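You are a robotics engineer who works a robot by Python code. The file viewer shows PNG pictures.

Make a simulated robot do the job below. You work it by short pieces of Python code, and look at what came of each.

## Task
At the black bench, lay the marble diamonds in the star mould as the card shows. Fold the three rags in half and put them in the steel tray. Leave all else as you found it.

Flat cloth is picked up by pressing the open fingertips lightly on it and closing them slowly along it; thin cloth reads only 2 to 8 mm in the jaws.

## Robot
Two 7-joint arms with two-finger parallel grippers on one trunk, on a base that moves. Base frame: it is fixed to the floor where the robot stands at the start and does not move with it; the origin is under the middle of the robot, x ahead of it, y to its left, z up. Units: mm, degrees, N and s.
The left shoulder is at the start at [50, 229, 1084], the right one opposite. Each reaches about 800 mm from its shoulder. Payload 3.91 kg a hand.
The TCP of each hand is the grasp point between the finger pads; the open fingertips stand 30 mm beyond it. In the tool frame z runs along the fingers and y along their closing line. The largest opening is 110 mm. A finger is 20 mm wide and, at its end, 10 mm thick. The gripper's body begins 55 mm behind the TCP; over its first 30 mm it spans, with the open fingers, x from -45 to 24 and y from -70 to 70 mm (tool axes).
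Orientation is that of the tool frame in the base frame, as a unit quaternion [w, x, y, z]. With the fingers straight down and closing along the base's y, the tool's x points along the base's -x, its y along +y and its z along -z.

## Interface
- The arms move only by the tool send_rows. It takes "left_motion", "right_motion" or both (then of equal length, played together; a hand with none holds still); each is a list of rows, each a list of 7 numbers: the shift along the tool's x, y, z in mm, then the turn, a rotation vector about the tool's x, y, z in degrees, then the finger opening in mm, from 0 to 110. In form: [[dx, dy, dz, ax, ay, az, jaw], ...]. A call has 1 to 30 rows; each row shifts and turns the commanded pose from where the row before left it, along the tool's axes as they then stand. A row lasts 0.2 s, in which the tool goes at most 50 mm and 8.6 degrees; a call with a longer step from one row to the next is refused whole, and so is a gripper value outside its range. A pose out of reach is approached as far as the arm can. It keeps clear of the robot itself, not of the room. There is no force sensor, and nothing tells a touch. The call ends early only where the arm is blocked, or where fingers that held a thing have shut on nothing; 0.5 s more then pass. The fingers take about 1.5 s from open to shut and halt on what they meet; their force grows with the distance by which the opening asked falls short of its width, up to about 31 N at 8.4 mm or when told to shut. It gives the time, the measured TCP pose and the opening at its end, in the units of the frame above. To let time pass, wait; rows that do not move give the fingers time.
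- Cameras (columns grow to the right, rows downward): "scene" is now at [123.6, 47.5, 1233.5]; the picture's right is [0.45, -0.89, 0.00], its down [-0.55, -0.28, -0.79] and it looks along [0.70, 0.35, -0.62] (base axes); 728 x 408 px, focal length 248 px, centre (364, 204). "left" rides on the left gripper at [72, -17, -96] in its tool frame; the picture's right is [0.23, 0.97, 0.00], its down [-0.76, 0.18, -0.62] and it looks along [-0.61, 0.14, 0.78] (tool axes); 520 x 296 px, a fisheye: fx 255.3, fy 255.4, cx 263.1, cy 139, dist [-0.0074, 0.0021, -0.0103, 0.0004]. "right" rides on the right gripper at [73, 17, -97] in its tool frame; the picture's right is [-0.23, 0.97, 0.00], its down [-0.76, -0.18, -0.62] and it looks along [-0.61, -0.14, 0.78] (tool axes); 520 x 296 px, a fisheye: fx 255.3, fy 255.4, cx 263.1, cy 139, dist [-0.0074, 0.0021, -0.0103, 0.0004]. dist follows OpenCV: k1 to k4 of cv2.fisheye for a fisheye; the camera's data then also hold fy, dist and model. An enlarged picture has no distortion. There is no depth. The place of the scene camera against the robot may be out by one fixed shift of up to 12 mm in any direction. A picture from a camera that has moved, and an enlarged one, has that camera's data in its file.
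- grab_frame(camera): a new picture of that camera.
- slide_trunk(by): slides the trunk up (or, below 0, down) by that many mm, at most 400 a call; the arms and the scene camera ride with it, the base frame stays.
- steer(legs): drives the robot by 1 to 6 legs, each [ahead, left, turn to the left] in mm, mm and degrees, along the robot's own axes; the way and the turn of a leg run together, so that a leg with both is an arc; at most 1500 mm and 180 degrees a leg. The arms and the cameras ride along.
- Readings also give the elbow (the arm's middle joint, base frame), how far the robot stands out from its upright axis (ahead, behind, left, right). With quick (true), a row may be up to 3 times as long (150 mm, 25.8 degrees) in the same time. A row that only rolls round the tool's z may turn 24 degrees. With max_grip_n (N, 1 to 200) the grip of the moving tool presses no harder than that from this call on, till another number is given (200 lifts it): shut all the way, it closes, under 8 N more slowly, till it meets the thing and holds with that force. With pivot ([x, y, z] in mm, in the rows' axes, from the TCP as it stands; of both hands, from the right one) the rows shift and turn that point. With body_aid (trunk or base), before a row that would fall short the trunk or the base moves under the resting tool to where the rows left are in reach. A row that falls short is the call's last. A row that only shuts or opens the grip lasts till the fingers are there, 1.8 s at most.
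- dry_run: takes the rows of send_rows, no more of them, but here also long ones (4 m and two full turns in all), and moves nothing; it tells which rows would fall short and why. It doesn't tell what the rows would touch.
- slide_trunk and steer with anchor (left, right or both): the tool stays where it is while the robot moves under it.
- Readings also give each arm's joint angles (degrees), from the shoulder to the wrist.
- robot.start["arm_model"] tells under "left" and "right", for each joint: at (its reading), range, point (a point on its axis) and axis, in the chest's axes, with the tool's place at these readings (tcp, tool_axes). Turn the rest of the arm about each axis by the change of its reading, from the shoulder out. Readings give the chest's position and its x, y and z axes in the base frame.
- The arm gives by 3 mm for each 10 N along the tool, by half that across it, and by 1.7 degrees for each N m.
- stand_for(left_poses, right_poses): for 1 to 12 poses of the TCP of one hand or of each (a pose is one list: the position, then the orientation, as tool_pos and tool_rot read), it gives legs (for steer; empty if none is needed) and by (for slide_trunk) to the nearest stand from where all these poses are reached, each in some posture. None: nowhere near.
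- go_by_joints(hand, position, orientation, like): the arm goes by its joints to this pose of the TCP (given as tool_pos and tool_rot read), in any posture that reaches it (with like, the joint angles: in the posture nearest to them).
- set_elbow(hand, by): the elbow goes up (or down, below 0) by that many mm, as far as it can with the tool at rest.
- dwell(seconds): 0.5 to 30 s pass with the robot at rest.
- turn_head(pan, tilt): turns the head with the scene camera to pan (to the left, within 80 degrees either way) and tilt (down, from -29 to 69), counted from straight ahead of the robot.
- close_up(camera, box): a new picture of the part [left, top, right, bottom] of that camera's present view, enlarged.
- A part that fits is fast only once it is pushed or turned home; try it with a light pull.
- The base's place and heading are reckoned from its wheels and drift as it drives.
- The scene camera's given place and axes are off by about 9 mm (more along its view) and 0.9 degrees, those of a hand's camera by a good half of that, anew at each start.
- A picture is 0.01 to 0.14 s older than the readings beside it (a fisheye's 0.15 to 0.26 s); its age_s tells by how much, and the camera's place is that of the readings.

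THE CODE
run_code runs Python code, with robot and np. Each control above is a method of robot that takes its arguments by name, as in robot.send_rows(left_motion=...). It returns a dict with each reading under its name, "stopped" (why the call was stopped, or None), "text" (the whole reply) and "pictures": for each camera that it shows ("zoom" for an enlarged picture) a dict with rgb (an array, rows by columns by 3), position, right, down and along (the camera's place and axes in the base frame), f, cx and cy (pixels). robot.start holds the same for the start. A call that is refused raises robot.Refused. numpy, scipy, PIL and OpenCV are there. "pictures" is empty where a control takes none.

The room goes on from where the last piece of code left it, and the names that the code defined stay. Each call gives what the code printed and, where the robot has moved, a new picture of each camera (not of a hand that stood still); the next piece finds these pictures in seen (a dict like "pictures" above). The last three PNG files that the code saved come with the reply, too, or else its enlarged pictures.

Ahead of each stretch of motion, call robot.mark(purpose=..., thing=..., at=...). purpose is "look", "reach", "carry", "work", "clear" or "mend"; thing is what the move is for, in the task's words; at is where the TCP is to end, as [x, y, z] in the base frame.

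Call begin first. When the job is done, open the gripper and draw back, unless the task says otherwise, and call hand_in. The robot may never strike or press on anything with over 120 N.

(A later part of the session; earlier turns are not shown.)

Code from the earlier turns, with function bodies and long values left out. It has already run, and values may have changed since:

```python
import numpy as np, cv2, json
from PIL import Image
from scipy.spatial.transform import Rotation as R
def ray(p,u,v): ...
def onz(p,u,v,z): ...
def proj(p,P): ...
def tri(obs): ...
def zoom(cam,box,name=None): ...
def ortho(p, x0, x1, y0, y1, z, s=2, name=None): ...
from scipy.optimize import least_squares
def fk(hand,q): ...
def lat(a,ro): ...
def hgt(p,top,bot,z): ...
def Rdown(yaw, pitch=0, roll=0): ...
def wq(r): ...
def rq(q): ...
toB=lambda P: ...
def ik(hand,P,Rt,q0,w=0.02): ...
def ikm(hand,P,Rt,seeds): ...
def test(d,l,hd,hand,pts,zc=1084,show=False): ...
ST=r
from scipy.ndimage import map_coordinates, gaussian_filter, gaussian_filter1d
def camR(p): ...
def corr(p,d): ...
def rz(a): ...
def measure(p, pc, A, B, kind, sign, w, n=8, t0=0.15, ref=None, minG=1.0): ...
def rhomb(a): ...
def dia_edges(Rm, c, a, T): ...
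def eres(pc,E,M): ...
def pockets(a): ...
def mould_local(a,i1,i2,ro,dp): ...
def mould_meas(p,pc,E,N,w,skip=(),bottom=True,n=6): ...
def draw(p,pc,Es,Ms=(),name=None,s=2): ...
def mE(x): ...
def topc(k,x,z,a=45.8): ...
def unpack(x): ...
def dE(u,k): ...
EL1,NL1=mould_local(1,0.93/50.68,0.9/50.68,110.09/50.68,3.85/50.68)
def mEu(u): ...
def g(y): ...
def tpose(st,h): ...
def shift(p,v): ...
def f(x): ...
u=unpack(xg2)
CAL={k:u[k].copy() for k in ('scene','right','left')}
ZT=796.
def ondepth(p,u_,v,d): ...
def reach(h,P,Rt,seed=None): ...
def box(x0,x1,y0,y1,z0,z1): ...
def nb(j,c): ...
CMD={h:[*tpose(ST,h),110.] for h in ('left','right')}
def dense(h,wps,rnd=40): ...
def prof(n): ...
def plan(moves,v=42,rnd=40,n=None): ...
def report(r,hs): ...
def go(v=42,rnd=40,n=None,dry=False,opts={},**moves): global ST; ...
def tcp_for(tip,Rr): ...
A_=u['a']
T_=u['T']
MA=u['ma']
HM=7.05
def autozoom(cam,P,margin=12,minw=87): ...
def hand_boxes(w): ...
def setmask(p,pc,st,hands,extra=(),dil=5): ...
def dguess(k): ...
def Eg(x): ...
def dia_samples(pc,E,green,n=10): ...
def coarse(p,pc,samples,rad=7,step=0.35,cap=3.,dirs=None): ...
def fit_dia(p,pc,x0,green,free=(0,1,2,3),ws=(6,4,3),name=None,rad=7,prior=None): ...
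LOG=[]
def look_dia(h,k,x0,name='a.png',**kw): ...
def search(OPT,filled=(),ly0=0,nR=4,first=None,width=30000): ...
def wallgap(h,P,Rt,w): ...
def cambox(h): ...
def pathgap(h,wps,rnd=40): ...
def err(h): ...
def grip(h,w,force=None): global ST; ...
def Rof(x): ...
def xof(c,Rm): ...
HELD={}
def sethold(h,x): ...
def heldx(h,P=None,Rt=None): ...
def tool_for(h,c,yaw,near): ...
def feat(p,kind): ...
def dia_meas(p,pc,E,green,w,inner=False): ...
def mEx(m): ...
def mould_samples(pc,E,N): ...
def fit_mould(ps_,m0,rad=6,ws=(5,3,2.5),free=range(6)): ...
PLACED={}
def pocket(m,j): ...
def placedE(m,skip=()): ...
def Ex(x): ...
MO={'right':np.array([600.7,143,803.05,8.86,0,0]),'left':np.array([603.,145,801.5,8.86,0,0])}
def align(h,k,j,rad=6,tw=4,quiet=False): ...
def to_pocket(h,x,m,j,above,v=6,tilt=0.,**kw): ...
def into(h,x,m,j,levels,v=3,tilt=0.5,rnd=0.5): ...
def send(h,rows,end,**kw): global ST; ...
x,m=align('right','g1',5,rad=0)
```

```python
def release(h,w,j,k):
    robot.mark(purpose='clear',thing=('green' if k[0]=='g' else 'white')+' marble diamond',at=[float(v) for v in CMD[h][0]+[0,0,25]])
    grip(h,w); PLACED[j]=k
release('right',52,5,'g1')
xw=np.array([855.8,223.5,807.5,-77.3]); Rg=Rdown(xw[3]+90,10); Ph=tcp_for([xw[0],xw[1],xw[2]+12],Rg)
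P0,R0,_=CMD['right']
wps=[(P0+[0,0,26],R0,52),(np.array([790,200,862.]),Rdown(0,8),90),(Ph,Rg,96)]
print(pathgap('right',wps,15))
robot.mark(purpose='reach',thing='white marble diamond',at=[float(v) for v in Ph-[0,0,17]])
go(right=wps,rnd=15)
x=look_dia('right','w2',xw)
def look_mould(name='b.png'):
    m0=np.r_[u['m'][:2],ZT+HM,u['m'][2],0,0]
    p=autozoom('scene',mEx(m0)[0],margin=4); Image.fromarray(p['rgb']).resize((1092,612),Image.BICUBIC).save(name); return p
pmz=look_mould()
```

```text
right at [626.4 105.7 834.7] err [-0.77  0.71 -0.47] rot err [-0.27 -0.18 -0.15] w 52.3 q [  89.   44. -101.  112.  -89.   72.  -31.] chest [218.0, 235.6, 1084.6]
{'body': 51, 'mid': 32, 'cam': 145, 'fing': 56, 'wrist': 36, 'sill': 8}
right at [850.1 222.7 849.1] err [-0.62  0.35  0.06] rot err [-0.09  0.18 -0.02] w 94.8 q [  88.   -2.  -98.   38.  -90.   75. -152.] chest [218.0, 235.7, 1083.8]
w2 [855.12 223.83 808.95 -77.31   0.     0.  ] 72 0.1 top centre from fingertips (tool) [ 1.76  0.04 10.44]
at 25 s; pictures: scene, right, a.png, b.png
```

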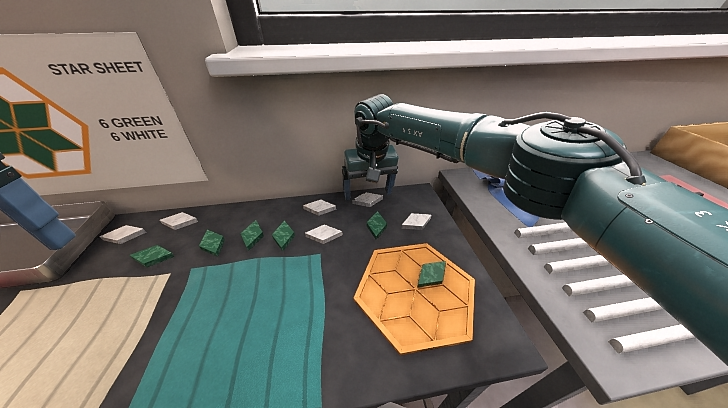

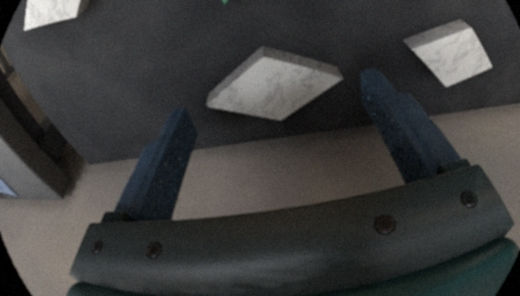

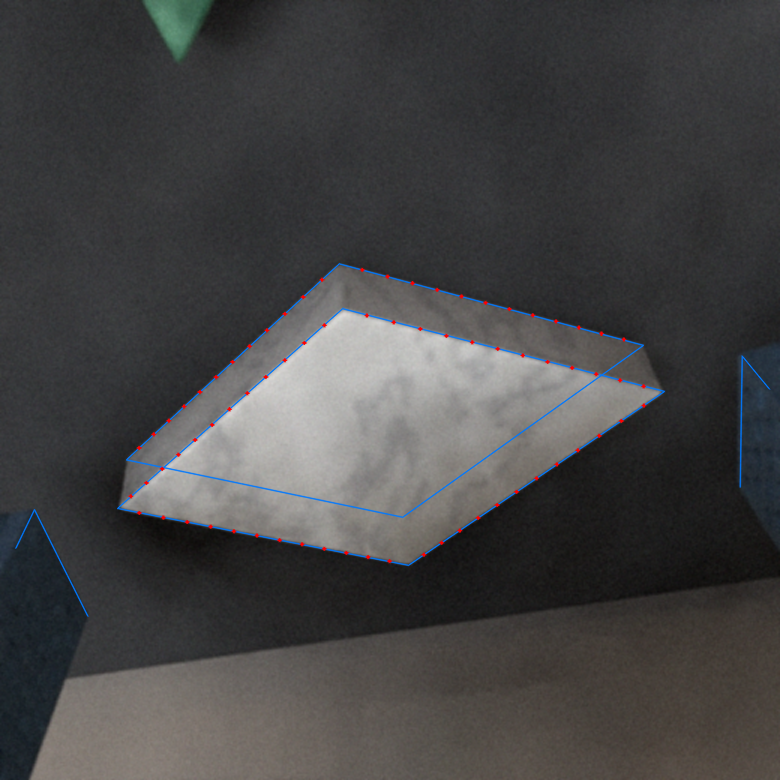

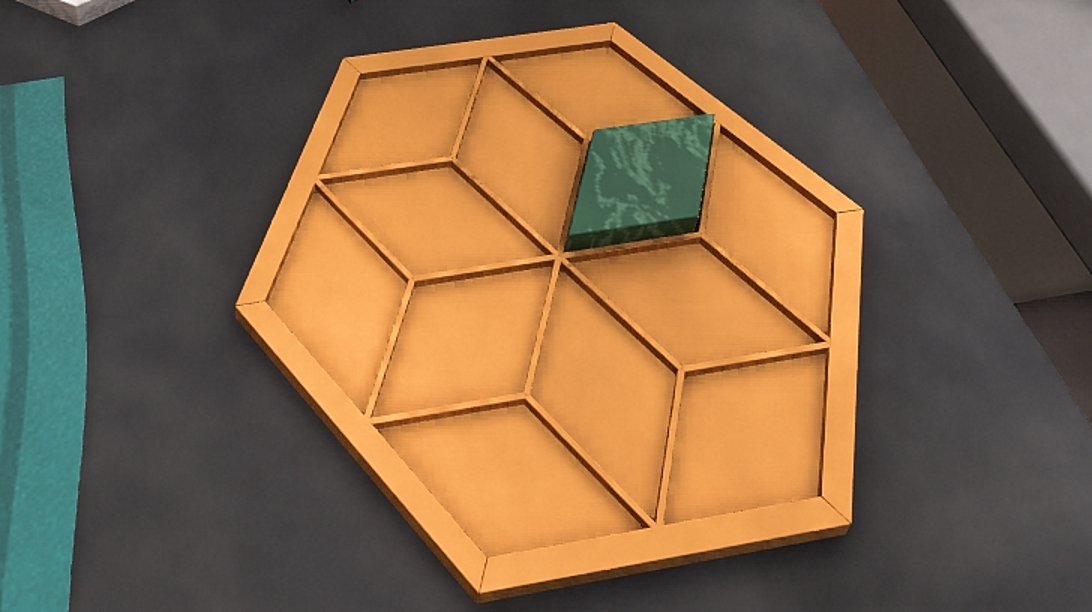

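```python
import time
def take(h,k,x,yaw,pitch,g,force,jaw=None):
    Rg=Rdown(yaw,pitch); Pg=tcp_for([x[0],x[1],x[2]-g],Rg)-err(h)[0]*[1,1,0]
    go(**{h:[(Pg,Rg,jaw or CMD[h][2])]},v=8)
    grip(h,0,force); time.sleep(0.3)
    x=look_dia(h,k,x[:4],rad=2.5); sethold(h,x); return x
x=take('right','w2',x,x[3]+90,10,5.5,15)
```

```text
right at [850.1 223.  833.2] err [-0.56  0.65  0.21] rot err [-0.08  0.06 -0.02] w 94.8 q [  86.   -2.  -98.   37.  -91.   73. -152.] chest [218.0, 235.7, 1083.8]
right at [850.1 223.  833.2] err [-0.56  0.65  0.21] rot err [-0.08  0.06 -0.02] w 81.1 q [  86.   -2.  -98.   37.  -91.   73. -152.] chest [218.0, 235.7, 1083.8]
w2 [855.29 223.74 808.57 -77.42   0.     0.  ] 68 0.13 top centre from fingertips (tool) [-0.9  -0.39 -4.84]
at 27 s; pictures: scene, right, a.png
```

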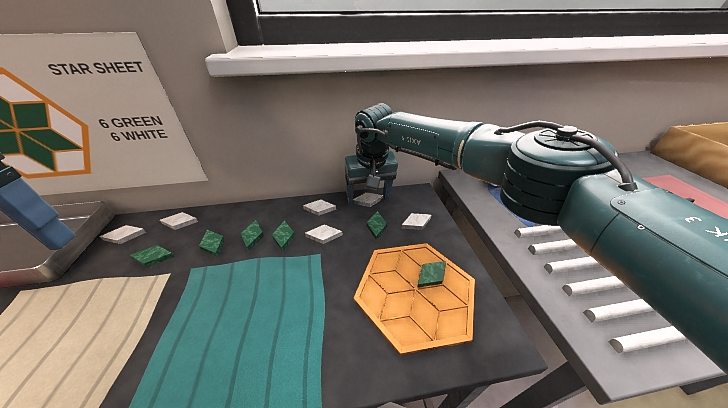

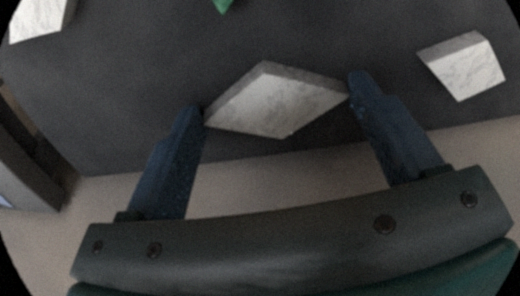

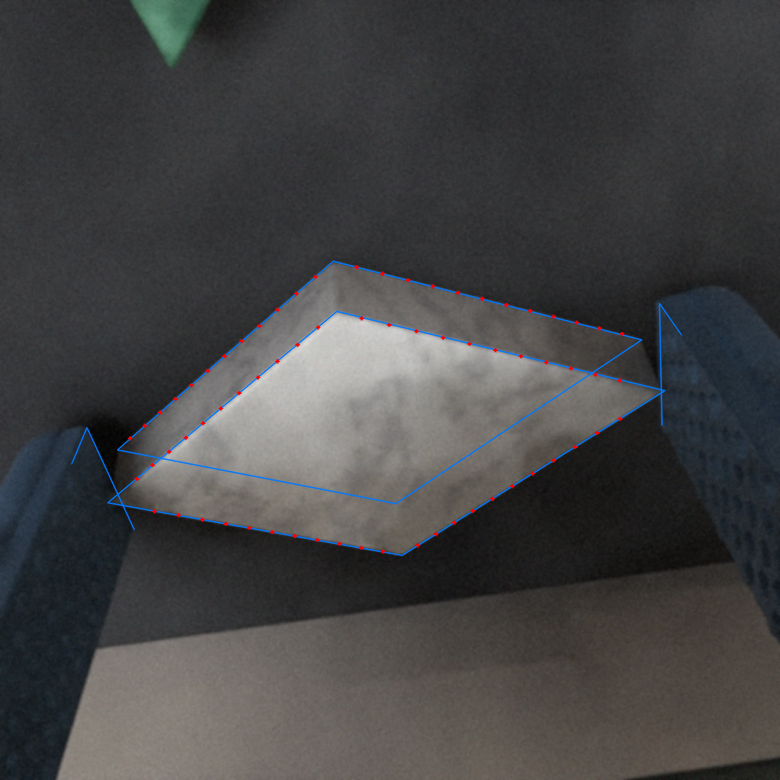

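```python
def carry(h,k,j,near,above=3.5,lift=22,via=None,v=36):
    m=MO[h]; c,a_=pocket(np.r_[m[:4],0,0],j); Pt,Rt_=tool_for(h,c+[0,0,above+T_],a_,near)
    P0,R0,_=CMD[h]; d=Pt-P0; d[2]=0; d/=np.linalg.norm(d); zc=max(P0[2]+lift+8,Pt[2]+20)
    wps=[(P0+[0,0,lift],R0,0)]+(via or [])+[(np.r_[(P0+45*d)[:2],zc],R0,0),(np.r_[(Pt-14*d)[:2],zc],Rt_,0),(Pt+[0,0,17],Rt_,0),(Pt,Rt_,0)]
    print(pathgap(h,[(a,b,ST[h+'_width']) for a,b,c in wps],15))
    robot.mark(purpose='carry',thing=('green' if k[0]=='g' else 'white')+' marble diamond to the star mould',at=[float(v) for v in Pt-[0,0,above+4]])
    go(**{h:wps},rnd=15,v=v); time.sleep(0.4)
carry('right','w2',9,39,above=4.5)
x,m=align('right','w2',9)
```

```text
{'body': 51, 'mid': 32, 'cam': 145, 'fing': 58, 'wrist': 36, 'sill': 4}
right at [532.8  93.6 845. ] err [-0.81  0.77  0.14] rot err [-0.21  0.13  0.04] w 81.1 q [  93.   51. -107.  138. -107.   73. -128.] chest [218.0, 235.8, 1086.3]
held change [-0.2  -0.15  0.06  0.26 -0.28  0.73] 70 0.13
 in tool [-0.66 -0.38 -4.94]
mould [595.97 144.47 806.38   8.8    0.55  -1.77] [80, 73] 0.33
bottom centre from pocket (mould axes) [1.83 0.48 4.26] yaw off 0.41 tilt off [-1.05  2.63]
at 30 s; pictures: scene, right, a.png
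```

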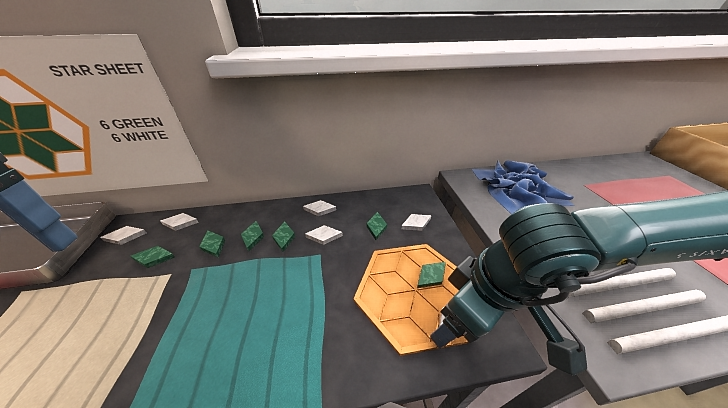

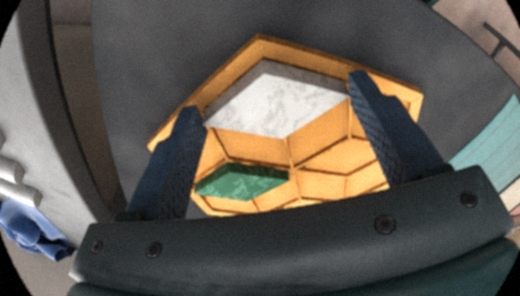

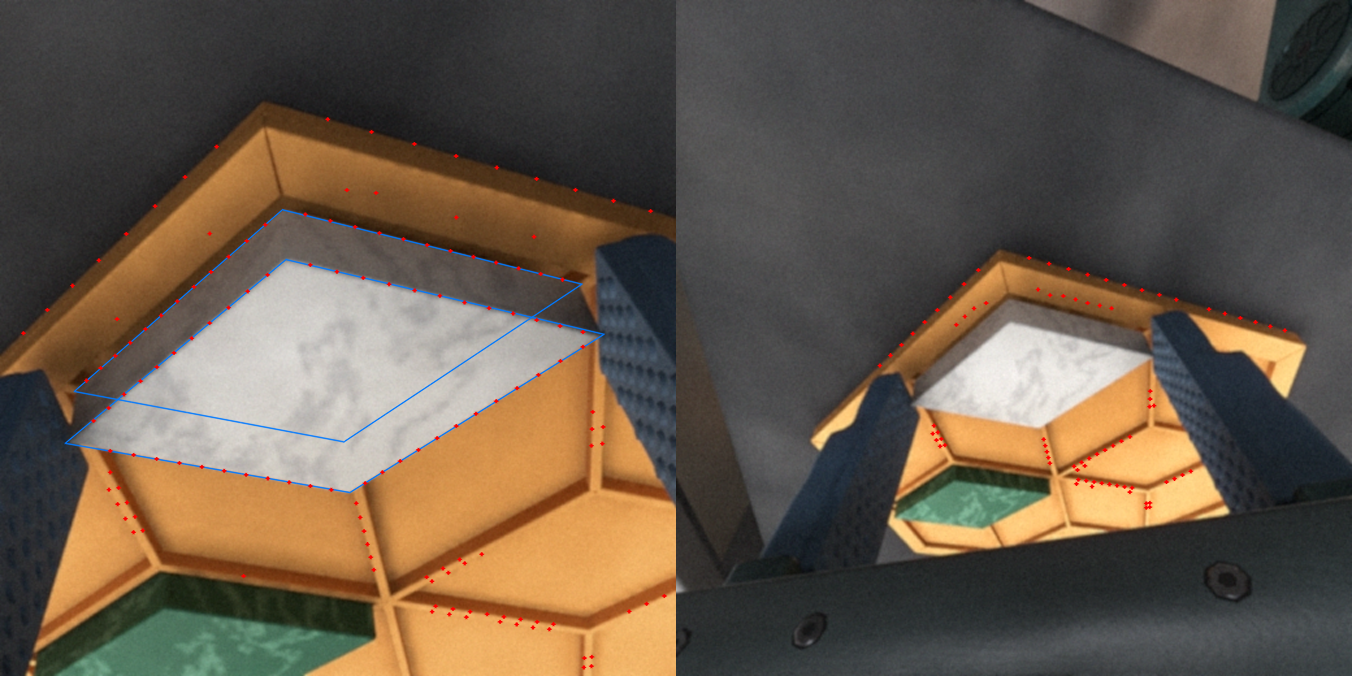

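```python
EL2=np.concatenate([EL1,EL1[96:102]-[0,0,7.05/52.12]]); NL2=np.concatenate([NL1,NL1[96:102]])
def mEx(m): Rm=Rof(m); return MA*EL2@Rm.T+m[:3],NL2@Rm.T
def mould_list(pc,E,N):
    out=[]
    for k in range(48):
        v=pc['position']-E[k].mean(0); f=v@N[k]/np.linalg.norm(v)
        if f>0.1 or f<-0.03: out.append((k,'L',-1,8,0.18))
        if f>0.3: out.append((k+48,'L',1,5,0.3))
    for k in range(96,102):
        v=pc['position']-E[k].mean(0); f=v@N[k]/np.linalg.norm(v)
        if f>0 or f<-0.12: out.append((k,'L',1,20,0.04))
        if f<-0.12: out.append((k+6,'O',1,12,0.04))
    return out
def mould_meas(p,pc,E,N,w,bottom=False):
    out=[]
    for k,kind,sg,n,t0 in mould_list(pc,E,N):
        if (48<=k<96 or k>=102) and not bottom: continue
        out+=[(k,*x) for x in measure(p,pc,E[k,0],E[k,1],kind,sg,w,ref=N[k],n=n,t0=t0,minG=1.5)]
    return np.array(out).reshape(-1,7)
def mould_samples(pc,E,N):
    return [(E[k,0]+np.linspace(t0,1-t0,max(3,n//2))[:,None]*(E[k,1]-E[k,0]),E[k,1]-E[k,0],N[k],kind,sg) for k,kind,sg,n,t0 in mould_list(pc,E,N)]
def rob(r,c): return np.sign(r)*c*np.sqrt(np.log1p((r/c)**2))
def fit_mould(ps_,m0,rad=6,ws=(3,2.5,2),tw=2.):
    m=np.array(m0,float)
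    if rad:
        m[4:]=0; p,pc=ps_[0]; best=None
        for dz in np.arange(-4.5,4.6,1.5):
            mm=m.copy(); d=heldc-pc['position']; mm[:3]+=d*dz/d[2]
            dv,sc=coarse(p,pc,mould_samples(pc,*mEx(mm)),rad,0.4,cap=5); mm[:3]+=dv
            if best is None or sc>best[0]: best=(sc,mm)
        m=best[1]
    for w in ws:
        E,N=mEx(m); Ms=[mould_meas(p,pc,E,N,w*(1.5 if i else 1)) for i,(p,pc) in enumerate(ps_)]
        def f(y):
            E=mEx(y)[0]; return np.concatenate([rob(eres(pc,E,M),0.6) for (p,pc),M in zip(ps_,Ms)]+[y[4:]*tw])
        s=least_squares(f,m); m=s.x
    return m,Ms,np.median(abs(s.fun))
def fit_dia(p,pc,x0,green,free=(0,1,2,3),ws=(6,4,3),name=None,rad=7,prior=None):
    x=np.array(list(x0)+[0]*(6-len(x0)),float); free=list(free); xs=x.copy()
    if rad:
        best=None
        for dz in (-4,-2,0,2,4) if 2 in free else (0,):
            xx=x.copy(); d=xx[:3]-pc['position']; xx[:3]+=d*dz/d[2]
            dv,sc=coarse(p,pc,dia_samples(pc,Ex(xx),green),rad); xx[:3]+=dv
            if best is None or sc>best[0]: best=(sc,xx)
        x=best[1]
    for w in ws:
        M=dia_meas(p,pc,Ex(x),green,w,inner=True)
        def f(y): xx=x.copy(); xx[free]=y; return np.r_[rob(eres(pc,Ex(xx),M),1.5 if w>4 else 0.7),(y-xs[free])*(0.01 if prior is None else np.array(prior))]
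        s=least_squares(f,x[free]); x[free]=s.x
    if name: draw(p,pc,[Ex(x)],[M],name)
    return x,M,np.median(abs(s.fun))
def align(h,k,j,rad=6,tw=1.5):
    global heldc
    x0=heldx(h); p=autozoom(h,Ex(x0),margin=14); pc=corr(p,CAL[h]); setmask(p,pc,ST,[h],dil=2)
    x,M,e=fit_dia(p,pc,x0,k[0]=='g',free=range(6),rad=0,ws=(6,4,3),prior=[.5,.5,.5,.5,tw,tw]); heldc=x[:3]
    print('held change',x-x0,len(M),round(e,2)); sethold(h,x); print(' in tool',HELD[h][0]-[0,0,30])
    pm=autozoom(h,mEx(MO[h])[0],margin=8); 
    if pm['f']<380: pm=zoom(h,[105,0,425,200])
    pmc=corr(pm,CAL[h]); setmask(pm,pmc,ST,[h],[Ex(x)]+placedE(MO[h]),dil=3)
    m,Ms,e=fit_mould([(pm,pmc)],MO[h],rad); setmask(pm,pmc,ST,[h],[Ex(x)]+placedE(m),dil=2); setmask(p,pc,ST,[h],[Ex(x)]+placedE(m),dil=3)
    m,Ms,e=fit_mould([(pm,pmc),(p,pc)],m,0,ws=(2.5,2)); print('mould',m,[len(M_) for M_ in Ms],round(e,2)); MO[h]=m
    c,a_=pocket(m,j); bot=x[:3]-T_*Rof(x)[:,2]; dl=Rof(m).T@(bot-c); db=rz(a_).T@(bot-c)
    print('bottom centre from pocket (mould axes)',dl,'across sides',np.array([db[:2]@[.5,.866],db[:2]@[.5,-.866]]),'yaw off',round((x[3]-a_+90)%180-90,2),'tilt off',x[4:]-m[4:])
    im1=draw(p,pc,[Ex(x)],[M,Ms[1]],s=1.3); im2=draw(pm,pmc,[],[Ms[0]],s=1.3); Image.fromarray(np.hstack([im1,im2])).save('a.png')
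    LOG.append((h,ST,p,k,M,x,pm,m)); return x,m
MO['right']=np.array([598,145,803,8.9,0,0.])
x,m=align('right','w2',9)
```

```text
held change [-0.02 -0.03  0.04  0.01 -0.03  0.07] 70 0.12
 in tool [-0.64 -0.39 -4.99]
mould [597.84 145.96 804.79   9.06   0.05   0.6 ] [117, 111] 0.17
bottom centre from pocket (mould axes) [-0.6  -0.43  2.99] across sides [-0.57  0.66] yaw off 0.16 tilt off [-0.57  0.32]
at 30 s; pictures: a.png
```

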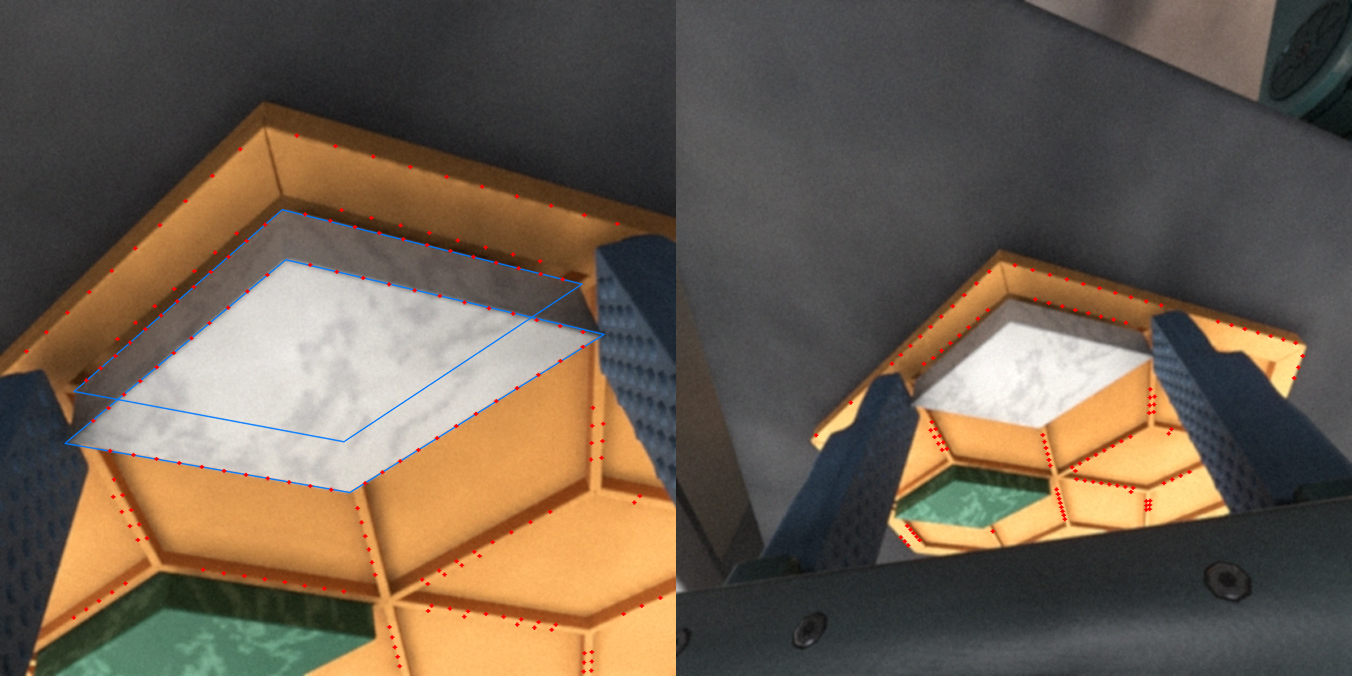

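```python
into('right',x,m,9,[2.4,1.2,-0.5,-2.0,-3.2]); time.sleep(0.4)
x,m=align('right','w2',9,rad=2)
```

```text
right at [533.5  93.3 838.9] err [-0.45  0.12  0.26] rot err [ 0.02 -0.14  0.25] w 81.1 q [  92.   51. -107.  138. -109.   72. -128.] chest [218.0, 235.8, 1086.3]
held change [ 0.41  0.45 -0.67  0.    0.37 -0.34] 68 0.16
 in tool [-1.11 -0.29 -4.22]
mould [598.09 145.96 803.18   9.02   0.04   0.58] [93, 85] 0.12
bottom centre from pocket (mould axes) [ 0.76 -0.11 -2.08] across sides [ 0.74 -0.27] yaw off 0.26 tilt off [ 0.32 -0.43]
at 32 s; pictures: scene, right, a.png
```

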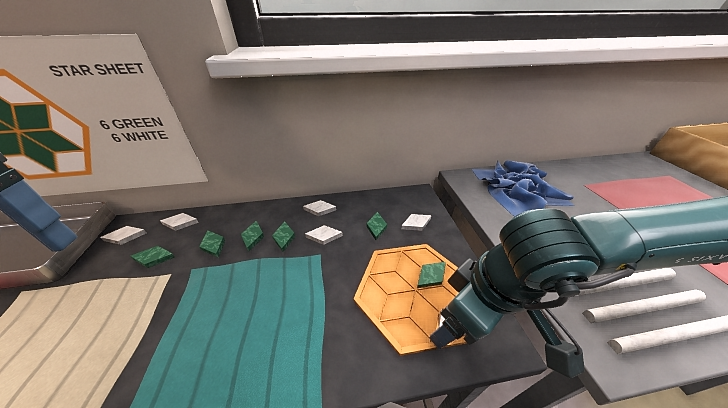

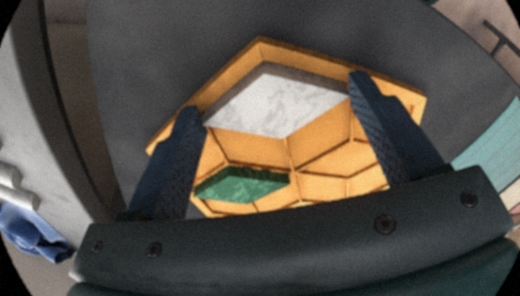

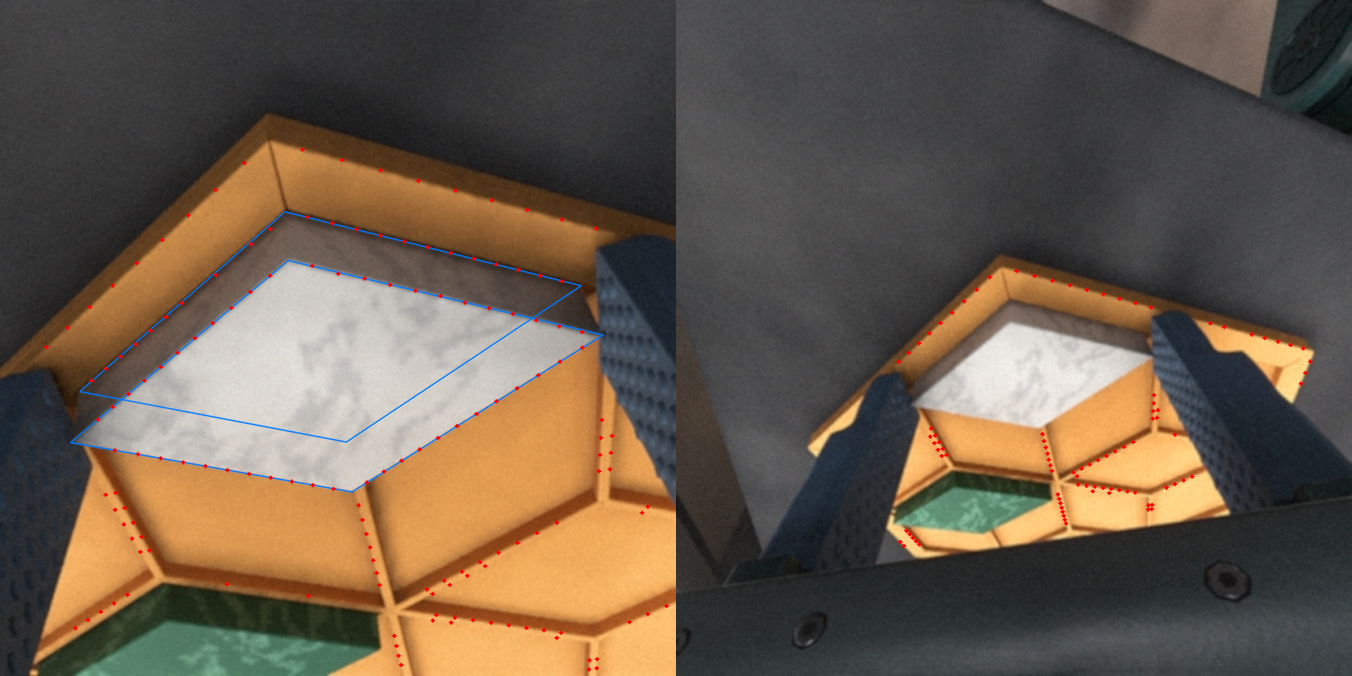

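```python
x,m=align('right','w2',9,rad=0)
for l in LOG[-4:]:
    if len(l)==8:
        P,Rt=tpose(l[1],'right'); print(l[1]['t'],P,l[2]['position'],Rt.T@(l[2]['position']-P),l[2]['age_s'],l[6]['position'])
```

```text
held change [ 0.04  0.01 -0.08  0.06  0.11 -0.04] 69 0.16
 in tool [-1.13 -0.31 -4.14]
mould [598.06 145.92 803.18   9.01   0.02   0.62] [93, 85] 0.13
bottom centre from pocket (mould axes) [ 0.86 -0.06 -2.21] across sides [ 0.84 -0.37] yaw off 0.32 tilt off [ 0.45 -0.51]
30.2 [532.8  93.6 845. ] [453.7  50.5 928.2] [ 73.31  16.13 -96.96] 0.182 [453.7  50.5 928.2]
30.2 [532.8  93.6 845. ] [453.7  50.5 928.2] [ 73.31  16.13 -96.96] 0.182 [453.7  50.5 928.2]
31.5 [533.5  93.3 838.9] [453.6  49.6 921. ] [ 73.36  16.43 -96.86] 0.184 [453.6  49.6 921. ]
31.5 [533.5  93.3 838.9] [453.6  49.6 921. ] [ 73.36  16.43 -96.86] 0.184 [453.6  49.6 921. ]
at 32 s; pictures: a.png
```

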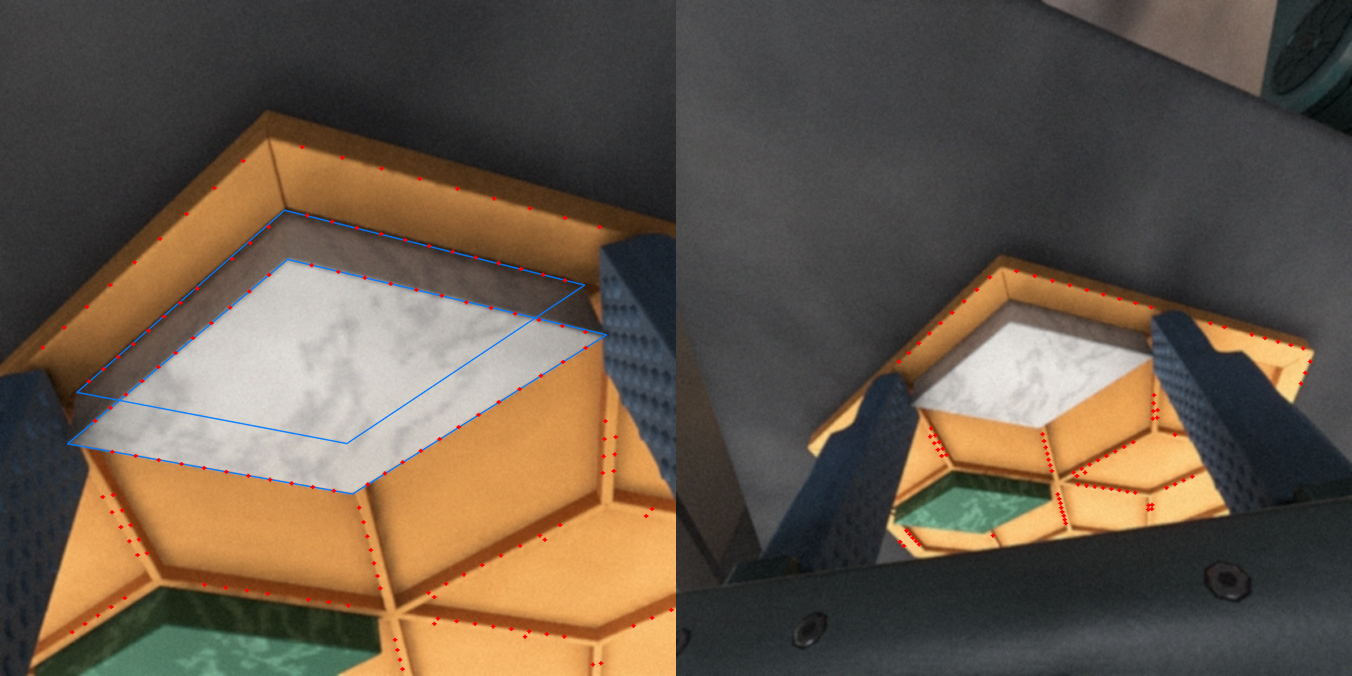

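```python
OFF={'right':np.array([-3.,-2.3,0.3]),'left':np.array([1.4,0.9,-1.9])}
def hover(h,k,yaw,pitch,jaw,via=None,lift=26,zc=864,ht=12):
    xw=dguess(k); xw[:3]+=OFF[h]; Rg=Rdown(yaw,pitch); Ph=tcp_for([xw[0],xw[1],xw[2]+ht],Rg)
    P0,R0,j0=CMD[h]; d=Ph-P0; d[2]=0; d/=np.linalg.norm(d)
    wps=([(P0+[0,0,lift],R0,j0)] if lift else [])+(via or [])+[(np.r_[(Ph-35*d)[:2],zc],Rg,jaw),(Ph,Rg,jaw)]
    print(pathgap(h,wps,15))
    robot.mark(purpose='reach',thing=('green' if k[0]=='g' else 'white')+' marble diamond',at=[float(v) for v in Ph-[0,0,ht+5]])
    go(**{h:wps},rnd=15); time.sleep(0.3)
    x=look_dia(h,k,xw); print('from guess',x[:4]-xw); return x
release('right',91,9,'w2')
x=hover('right','g2',25,0,56)
pmz=look_mould()
```

```text
right at [533.5  93.4 838.9] err [-0.45  0.22  0.26] rot err [ 0.02 -0.14  0.25] w 91.3 q [  92.   51. -107.  138. -109.   72. -128.] chest [218.0, 235.8, 1086.3]
{'body': 119, 'mid': 106, 'cam': 219, 'fing': 132, 'wrist': 92, 'sill': 44}
right at [762.8 205.8 850.7] err [-0.4   0.89  0.33] rot err [-0.02  0.11  0.18] w 55.8 q [  91.   10. -100.   66.  -85.   81. -150.] chest [218.1, 235.8, 1083.1]
g2 [763.23 206.9  808.26  -4.88   0.     0.  ] 60 0.14 top centre from fingertips (tool) [-0.95  0.8  12.44]
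from guess [ 0.03  2.   -0.11  0.09]
at 34 s; pictures: scene, right, a.png, b.png
```

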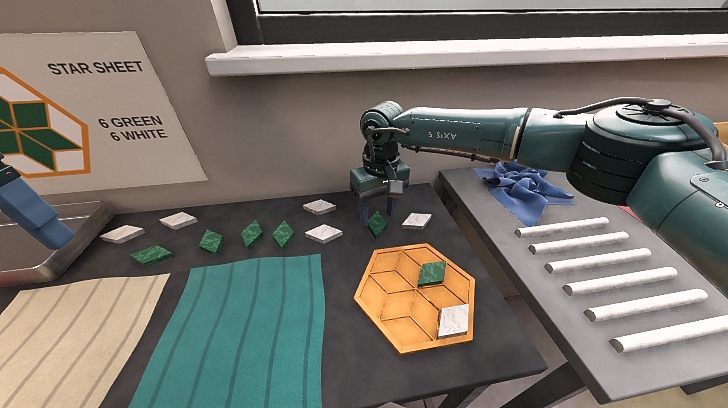

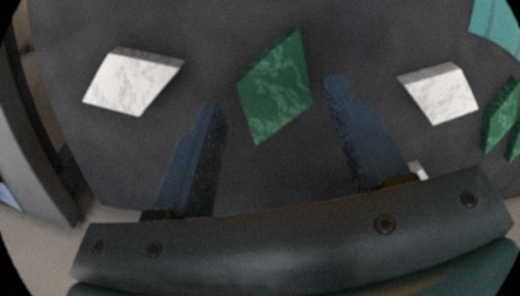

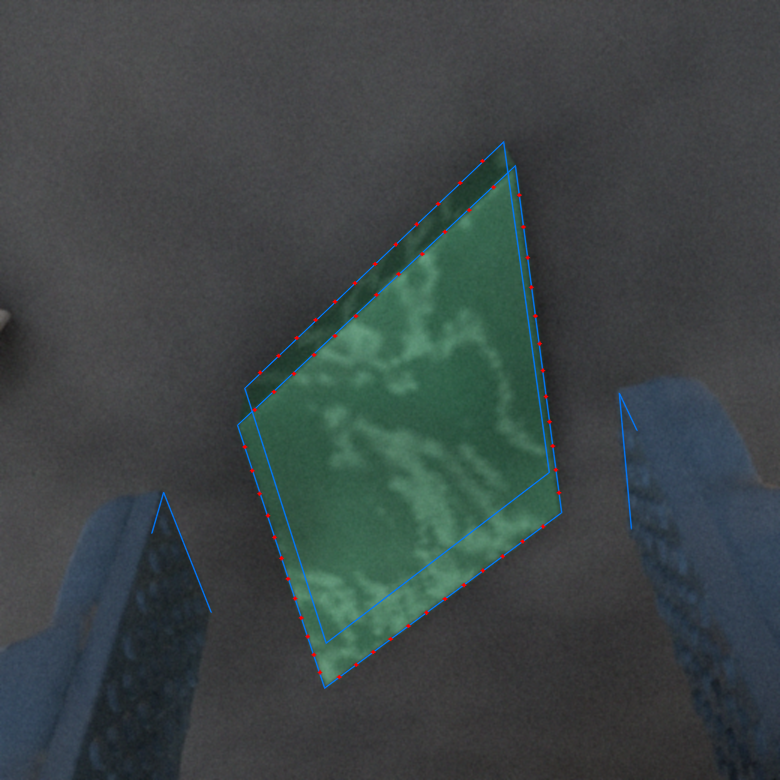

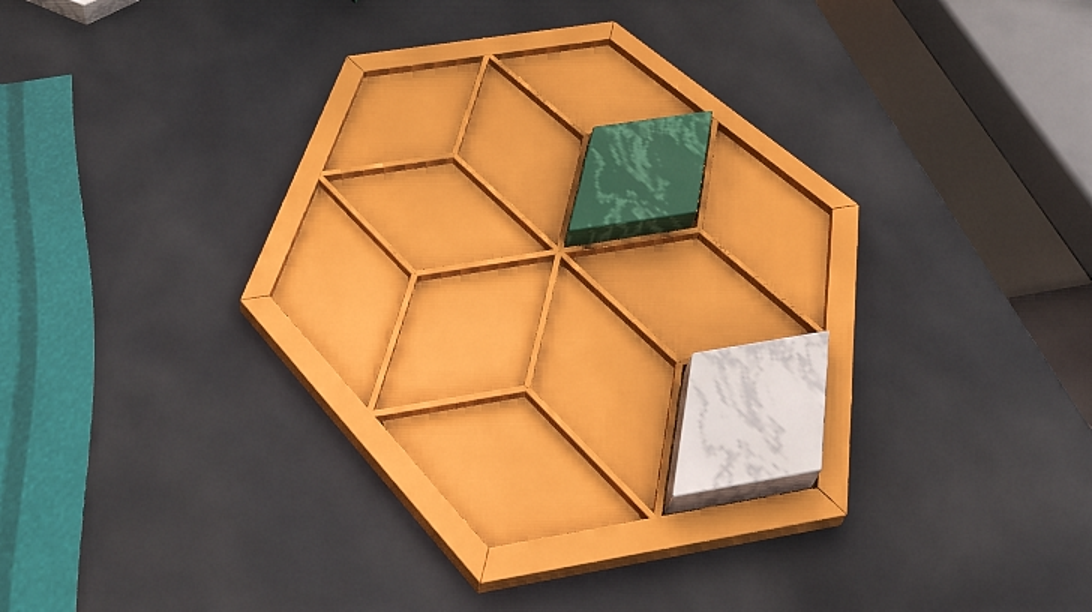

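```python
x=take('right','g2',x,x[3]+30,0,5.5,20)
assert 38<ST['right_width']<42
MO['right']=np.array([598,145.8,803.7,9.0,0,0.])
carry('right','g2',3,39,above=4)
x,m=align('right','g2',3,rad=4)
```

```text
right at [763.3 206.6 833.4] err [-0.34  0.59  0.64] rot err [0.   0.   0.07] w 55.8 q [  89.   10. -101.   65.  -86.   80. -150.] chest [218.1, 235.9, 1083.1]
right at [763.2 206.6 833.2] err [-0.44  0.59  0.44] rot err [0.   0.   0.07] w 40.2 q [  89.   10. -101.   65.  -86.   80. -150.] chest [218.1, 235.8, 1083.1]
g2 [762.53 206.17 808.19  -4.89   0.     0.  ] 44 0.17 top centre from fingertips (tool) [ 0.79 -0.11 -4.99]
{'body': 118, 'mid': 106, 'cam': 218, 'fing': 136, 'wrist': 92, 'sill': 44}
right at [552.8 139.8 844.7] err [-1.17  0.48 -0.08] rot err [ 0.04 -0.11 -0.06] w 40.2 q [  94.   35. -104.  125.  -94.   78. -129.] chest [218.1, 235.8, 1082.6]
held change [ 0.31 -0.1  -0.5   0.04 -0.45  0.31] 47 0.14
 in tool [ 0.61 -0.38 -4.49]
mould [598.47 145.45 802.31   8.9   -0.03   0.58] [137, 26] 0.21
bottom centre from pocket (mould axes) [-1.25  0.78  4.35] across sides [-0.07  1.28] yaw off 0.07 tilt off [-0.38 -0.38]
at 39 s; pictures: scene, right, a.png
```

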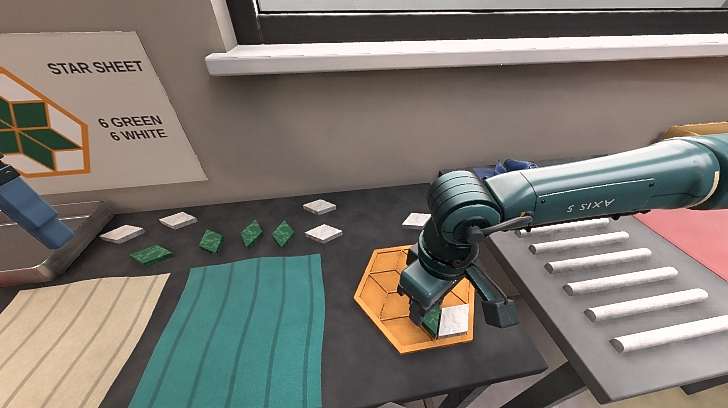

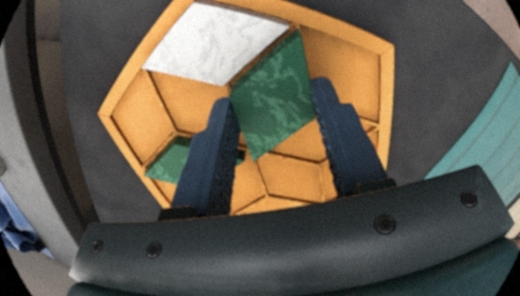

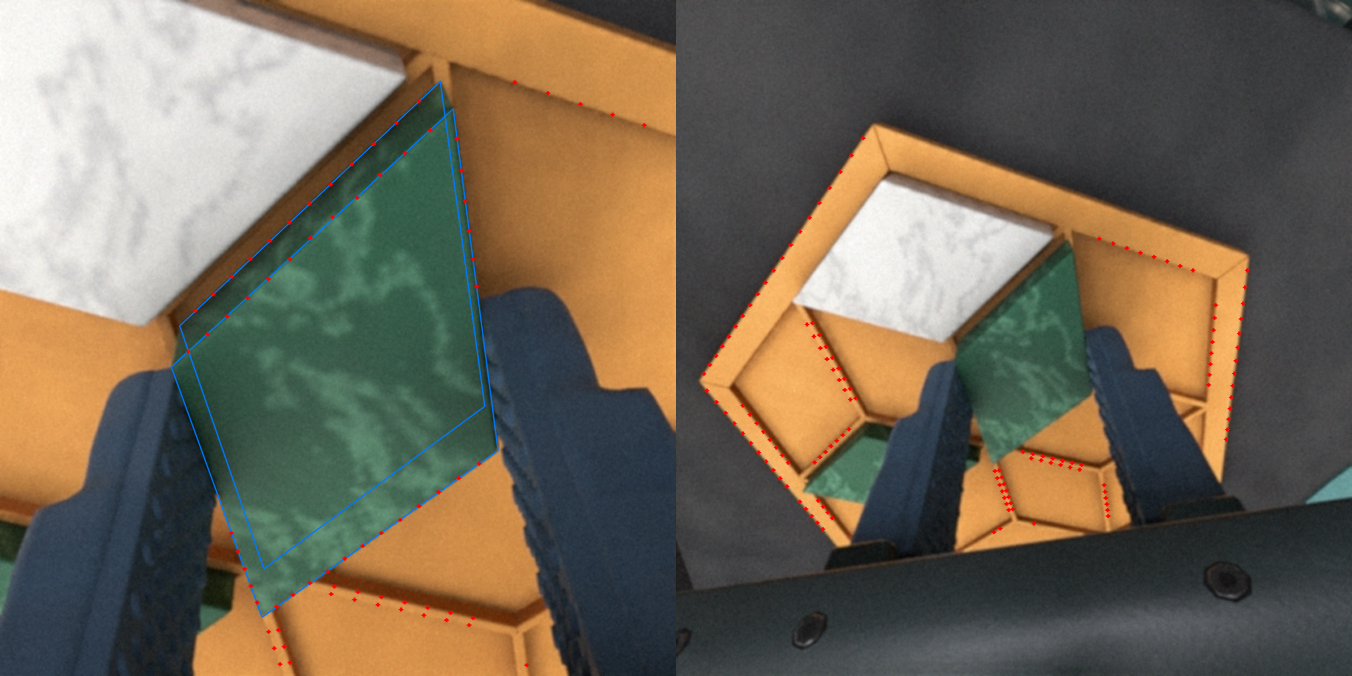

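```python
into('right',x,m,3,[3.2,1.6,0,-1.7,-3.3]); time.sleep(0.4)
x,m=align('right','g2',3,rad=2)
```

```text
right at [555.  139.4 838.2] err [-0.37  0.79  1.08] rot err [-0.08 -0.15  0.  ] w 40.2 q [  93.   35. -105.  124.  -95.   78. -129.] chest [218.1, 235.8, 1082.6]
held change [ 0.19  0.02  0.07  0.02  0.02 -0.05] 46 0.1
 in tool [ 0.45 -0.49 -4.56]
mould [599.04 145.19 803.42   9.01   0.03   0.6 ] [135, 27] 0.24
bottom centre from pocket (mould axes) [ 0.53  0.52 -3.19] across sides [-0.71  0.2 ] yaw off -0.02 tilt off [-0.35 -0.3 ]
at 40 s; pictures: scene, right, a.png
```

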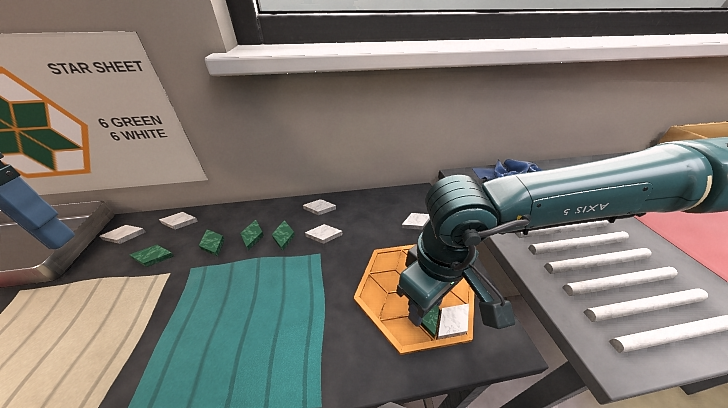

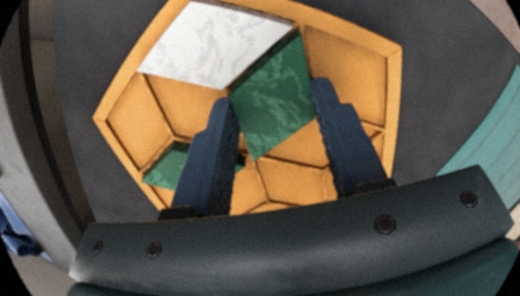

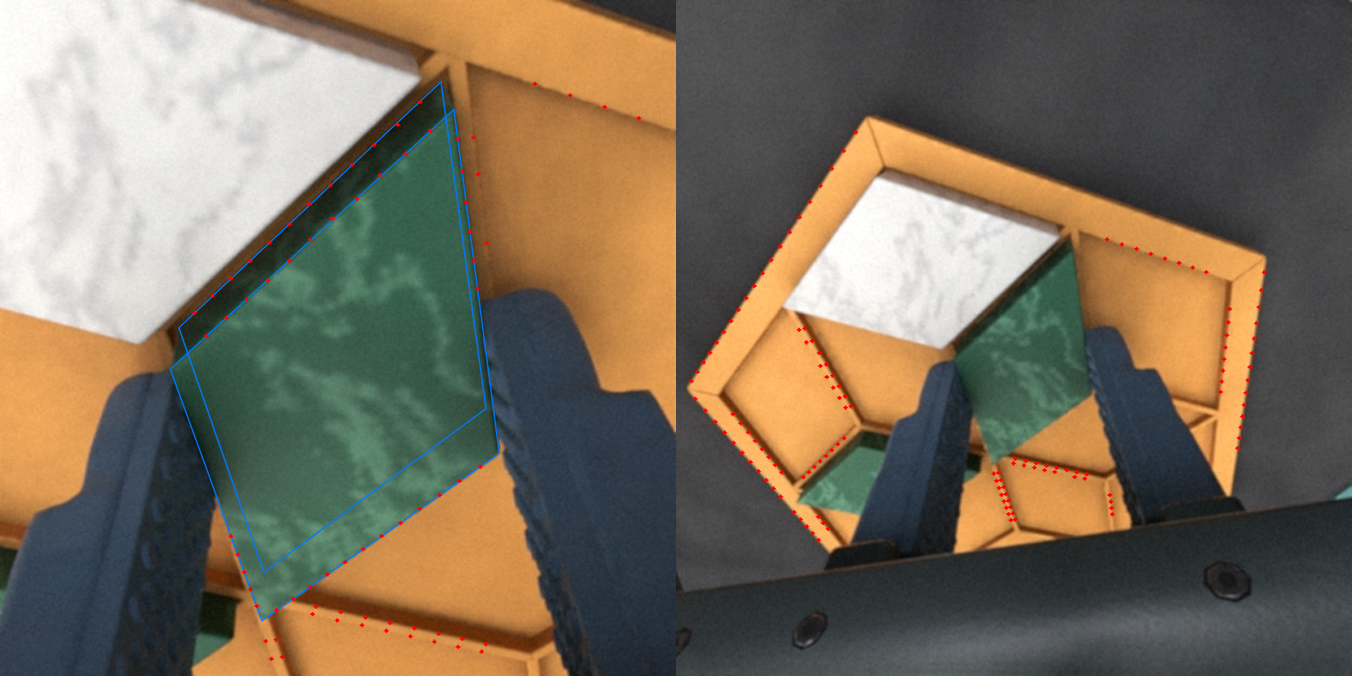

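```python
release('right',51,3,'g2')
OFF['right']=np.array([-3,-1.,0.2])
x=hover('right','w1',-36.2,0,56)
pmz=look_mould()
```

```text
right at [555.3 139.5 837.1] err [-0.07  0.89 -0.02] rot err [-0.08 -0.15  0.  ] w 51.5 q [  93.   35. -105.  124.  -95.   78. -129.] chest [218.1, 235.8, 1082.6]
{'body': 103, 'mid': 110, 'cam': 182, 'fing': 120, 'wrist': 97, 'sill': 49}
right at [772.4 112.7 850.8] err [-0.73  0.37  0.53] rot err [-0.07 -0.22  0.09] w 54.2 q [  92.   23. -102.   72.  -85.   80.  -95.] chest [218.1, 235.8, 1083.2]
w1 [772.82 112.62 808.87 -66.12   0.     0.  ] 60 0.09 top centre from fingertips (tool) [-0.23  0.13 11.93]
from guess [-0.31  0.29  0.6   0.12]
at 44 s; pictures: scene, right, a.png, b.png
```

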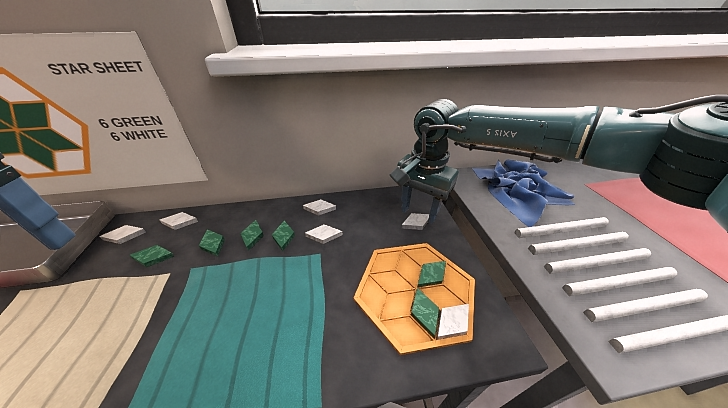

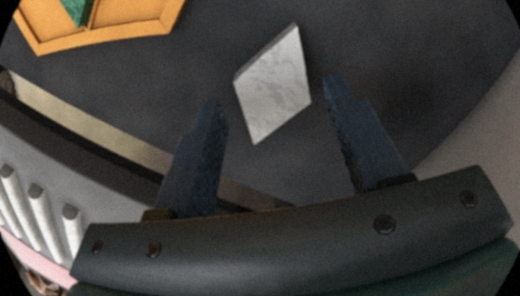

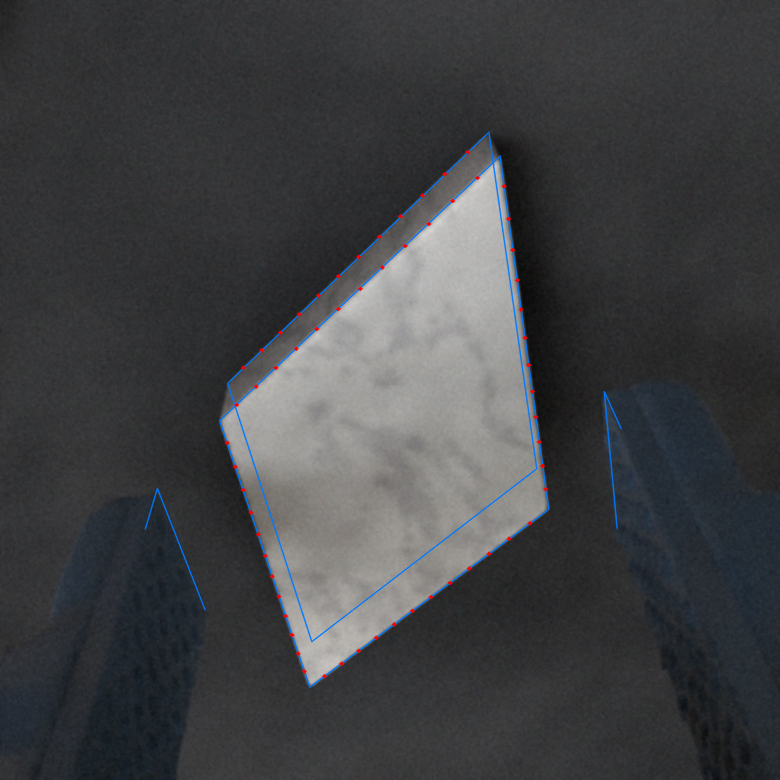

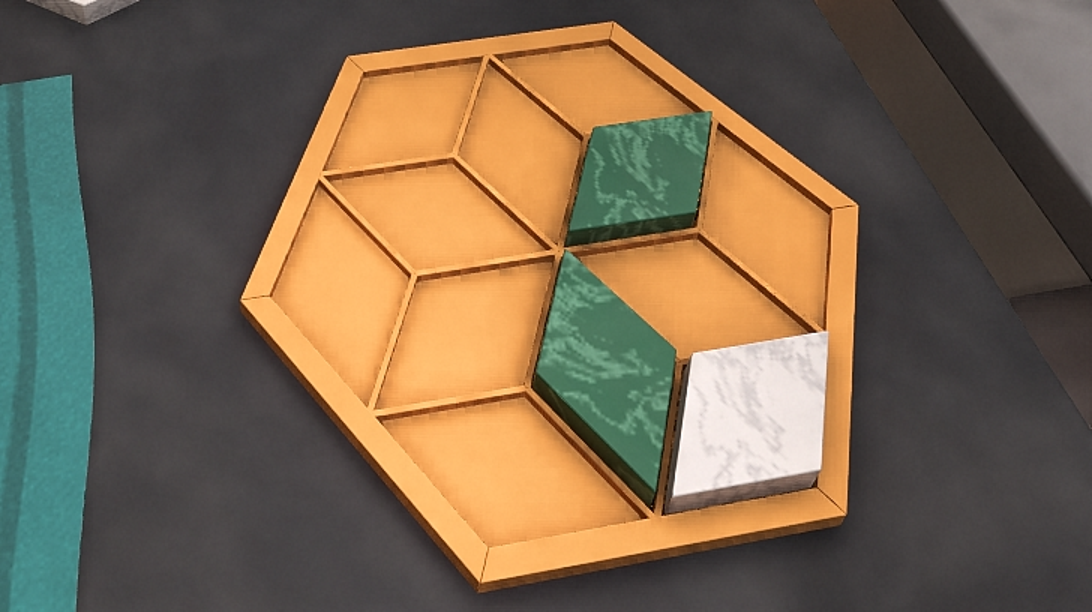

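```python
x=take('right','w1',x,x[3]+30,0,5.5,20)
assert 38<ST['right_width']<42
MO['right']=np.array([599.2,144.9,803.2,9.0,0,0.])
carry('right','w1',10,39,above=3.5)
x,m=align('right','w1',10,rad=4)
```

```text
right at [772.8 112.9 832.6] err [-0.74  0.65 -0.77] rot err [-0.14 -0.07  0.01] w 54.2 q [  90.   23. -102.   72.  -86.   78.  -95.] chest [218.1, 235.8, 1083.2]
right at [772.8 112.7 833.3] err [-0.74  0.45 -0.07] rot err [-0.14 -0.07  0.01] w 40.2 q [  90.   23. -102.   72.  -86.   79.  -95.] chest [218.1, 235.8, 1083.2]
w1 [772.38 113.36 808.69 -65.63   0.     0.  ] 45 0.13 top centre from fingertips (tool) [ 0.79  0.32 -5.39]
{'body': 103, 'mid': 110, 'cam': 182, 'fing': 129, 'wrist': 97, 'sill': 49}
right at [611.9  68.5 843.3] err [-0.27  0.58 -0.08] rot err [-0.1   0.01  0.13] w 40.2 q [  95.   46. -105.  117.  -92.   78. -147.] chest [218.1, 235.7, 1081.4]
held change [-0.38 -0.96 -0.31  0.03 -0.2   0.26] 47 0.06
 in tool [ 1.68 -0.19 -5.08]
mould [597.62 145.13 802.44   8.94  -0.08   0.59] [92, 32] 0.14
bottom centre from pocket (mould axes) [ 0.78 -0.84  3.89] across sides [-0.32  1.14] yaw off 0.22 tilt off [-0.22 -0.32]
at 50 s; pictures: scene, right, a.png
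```

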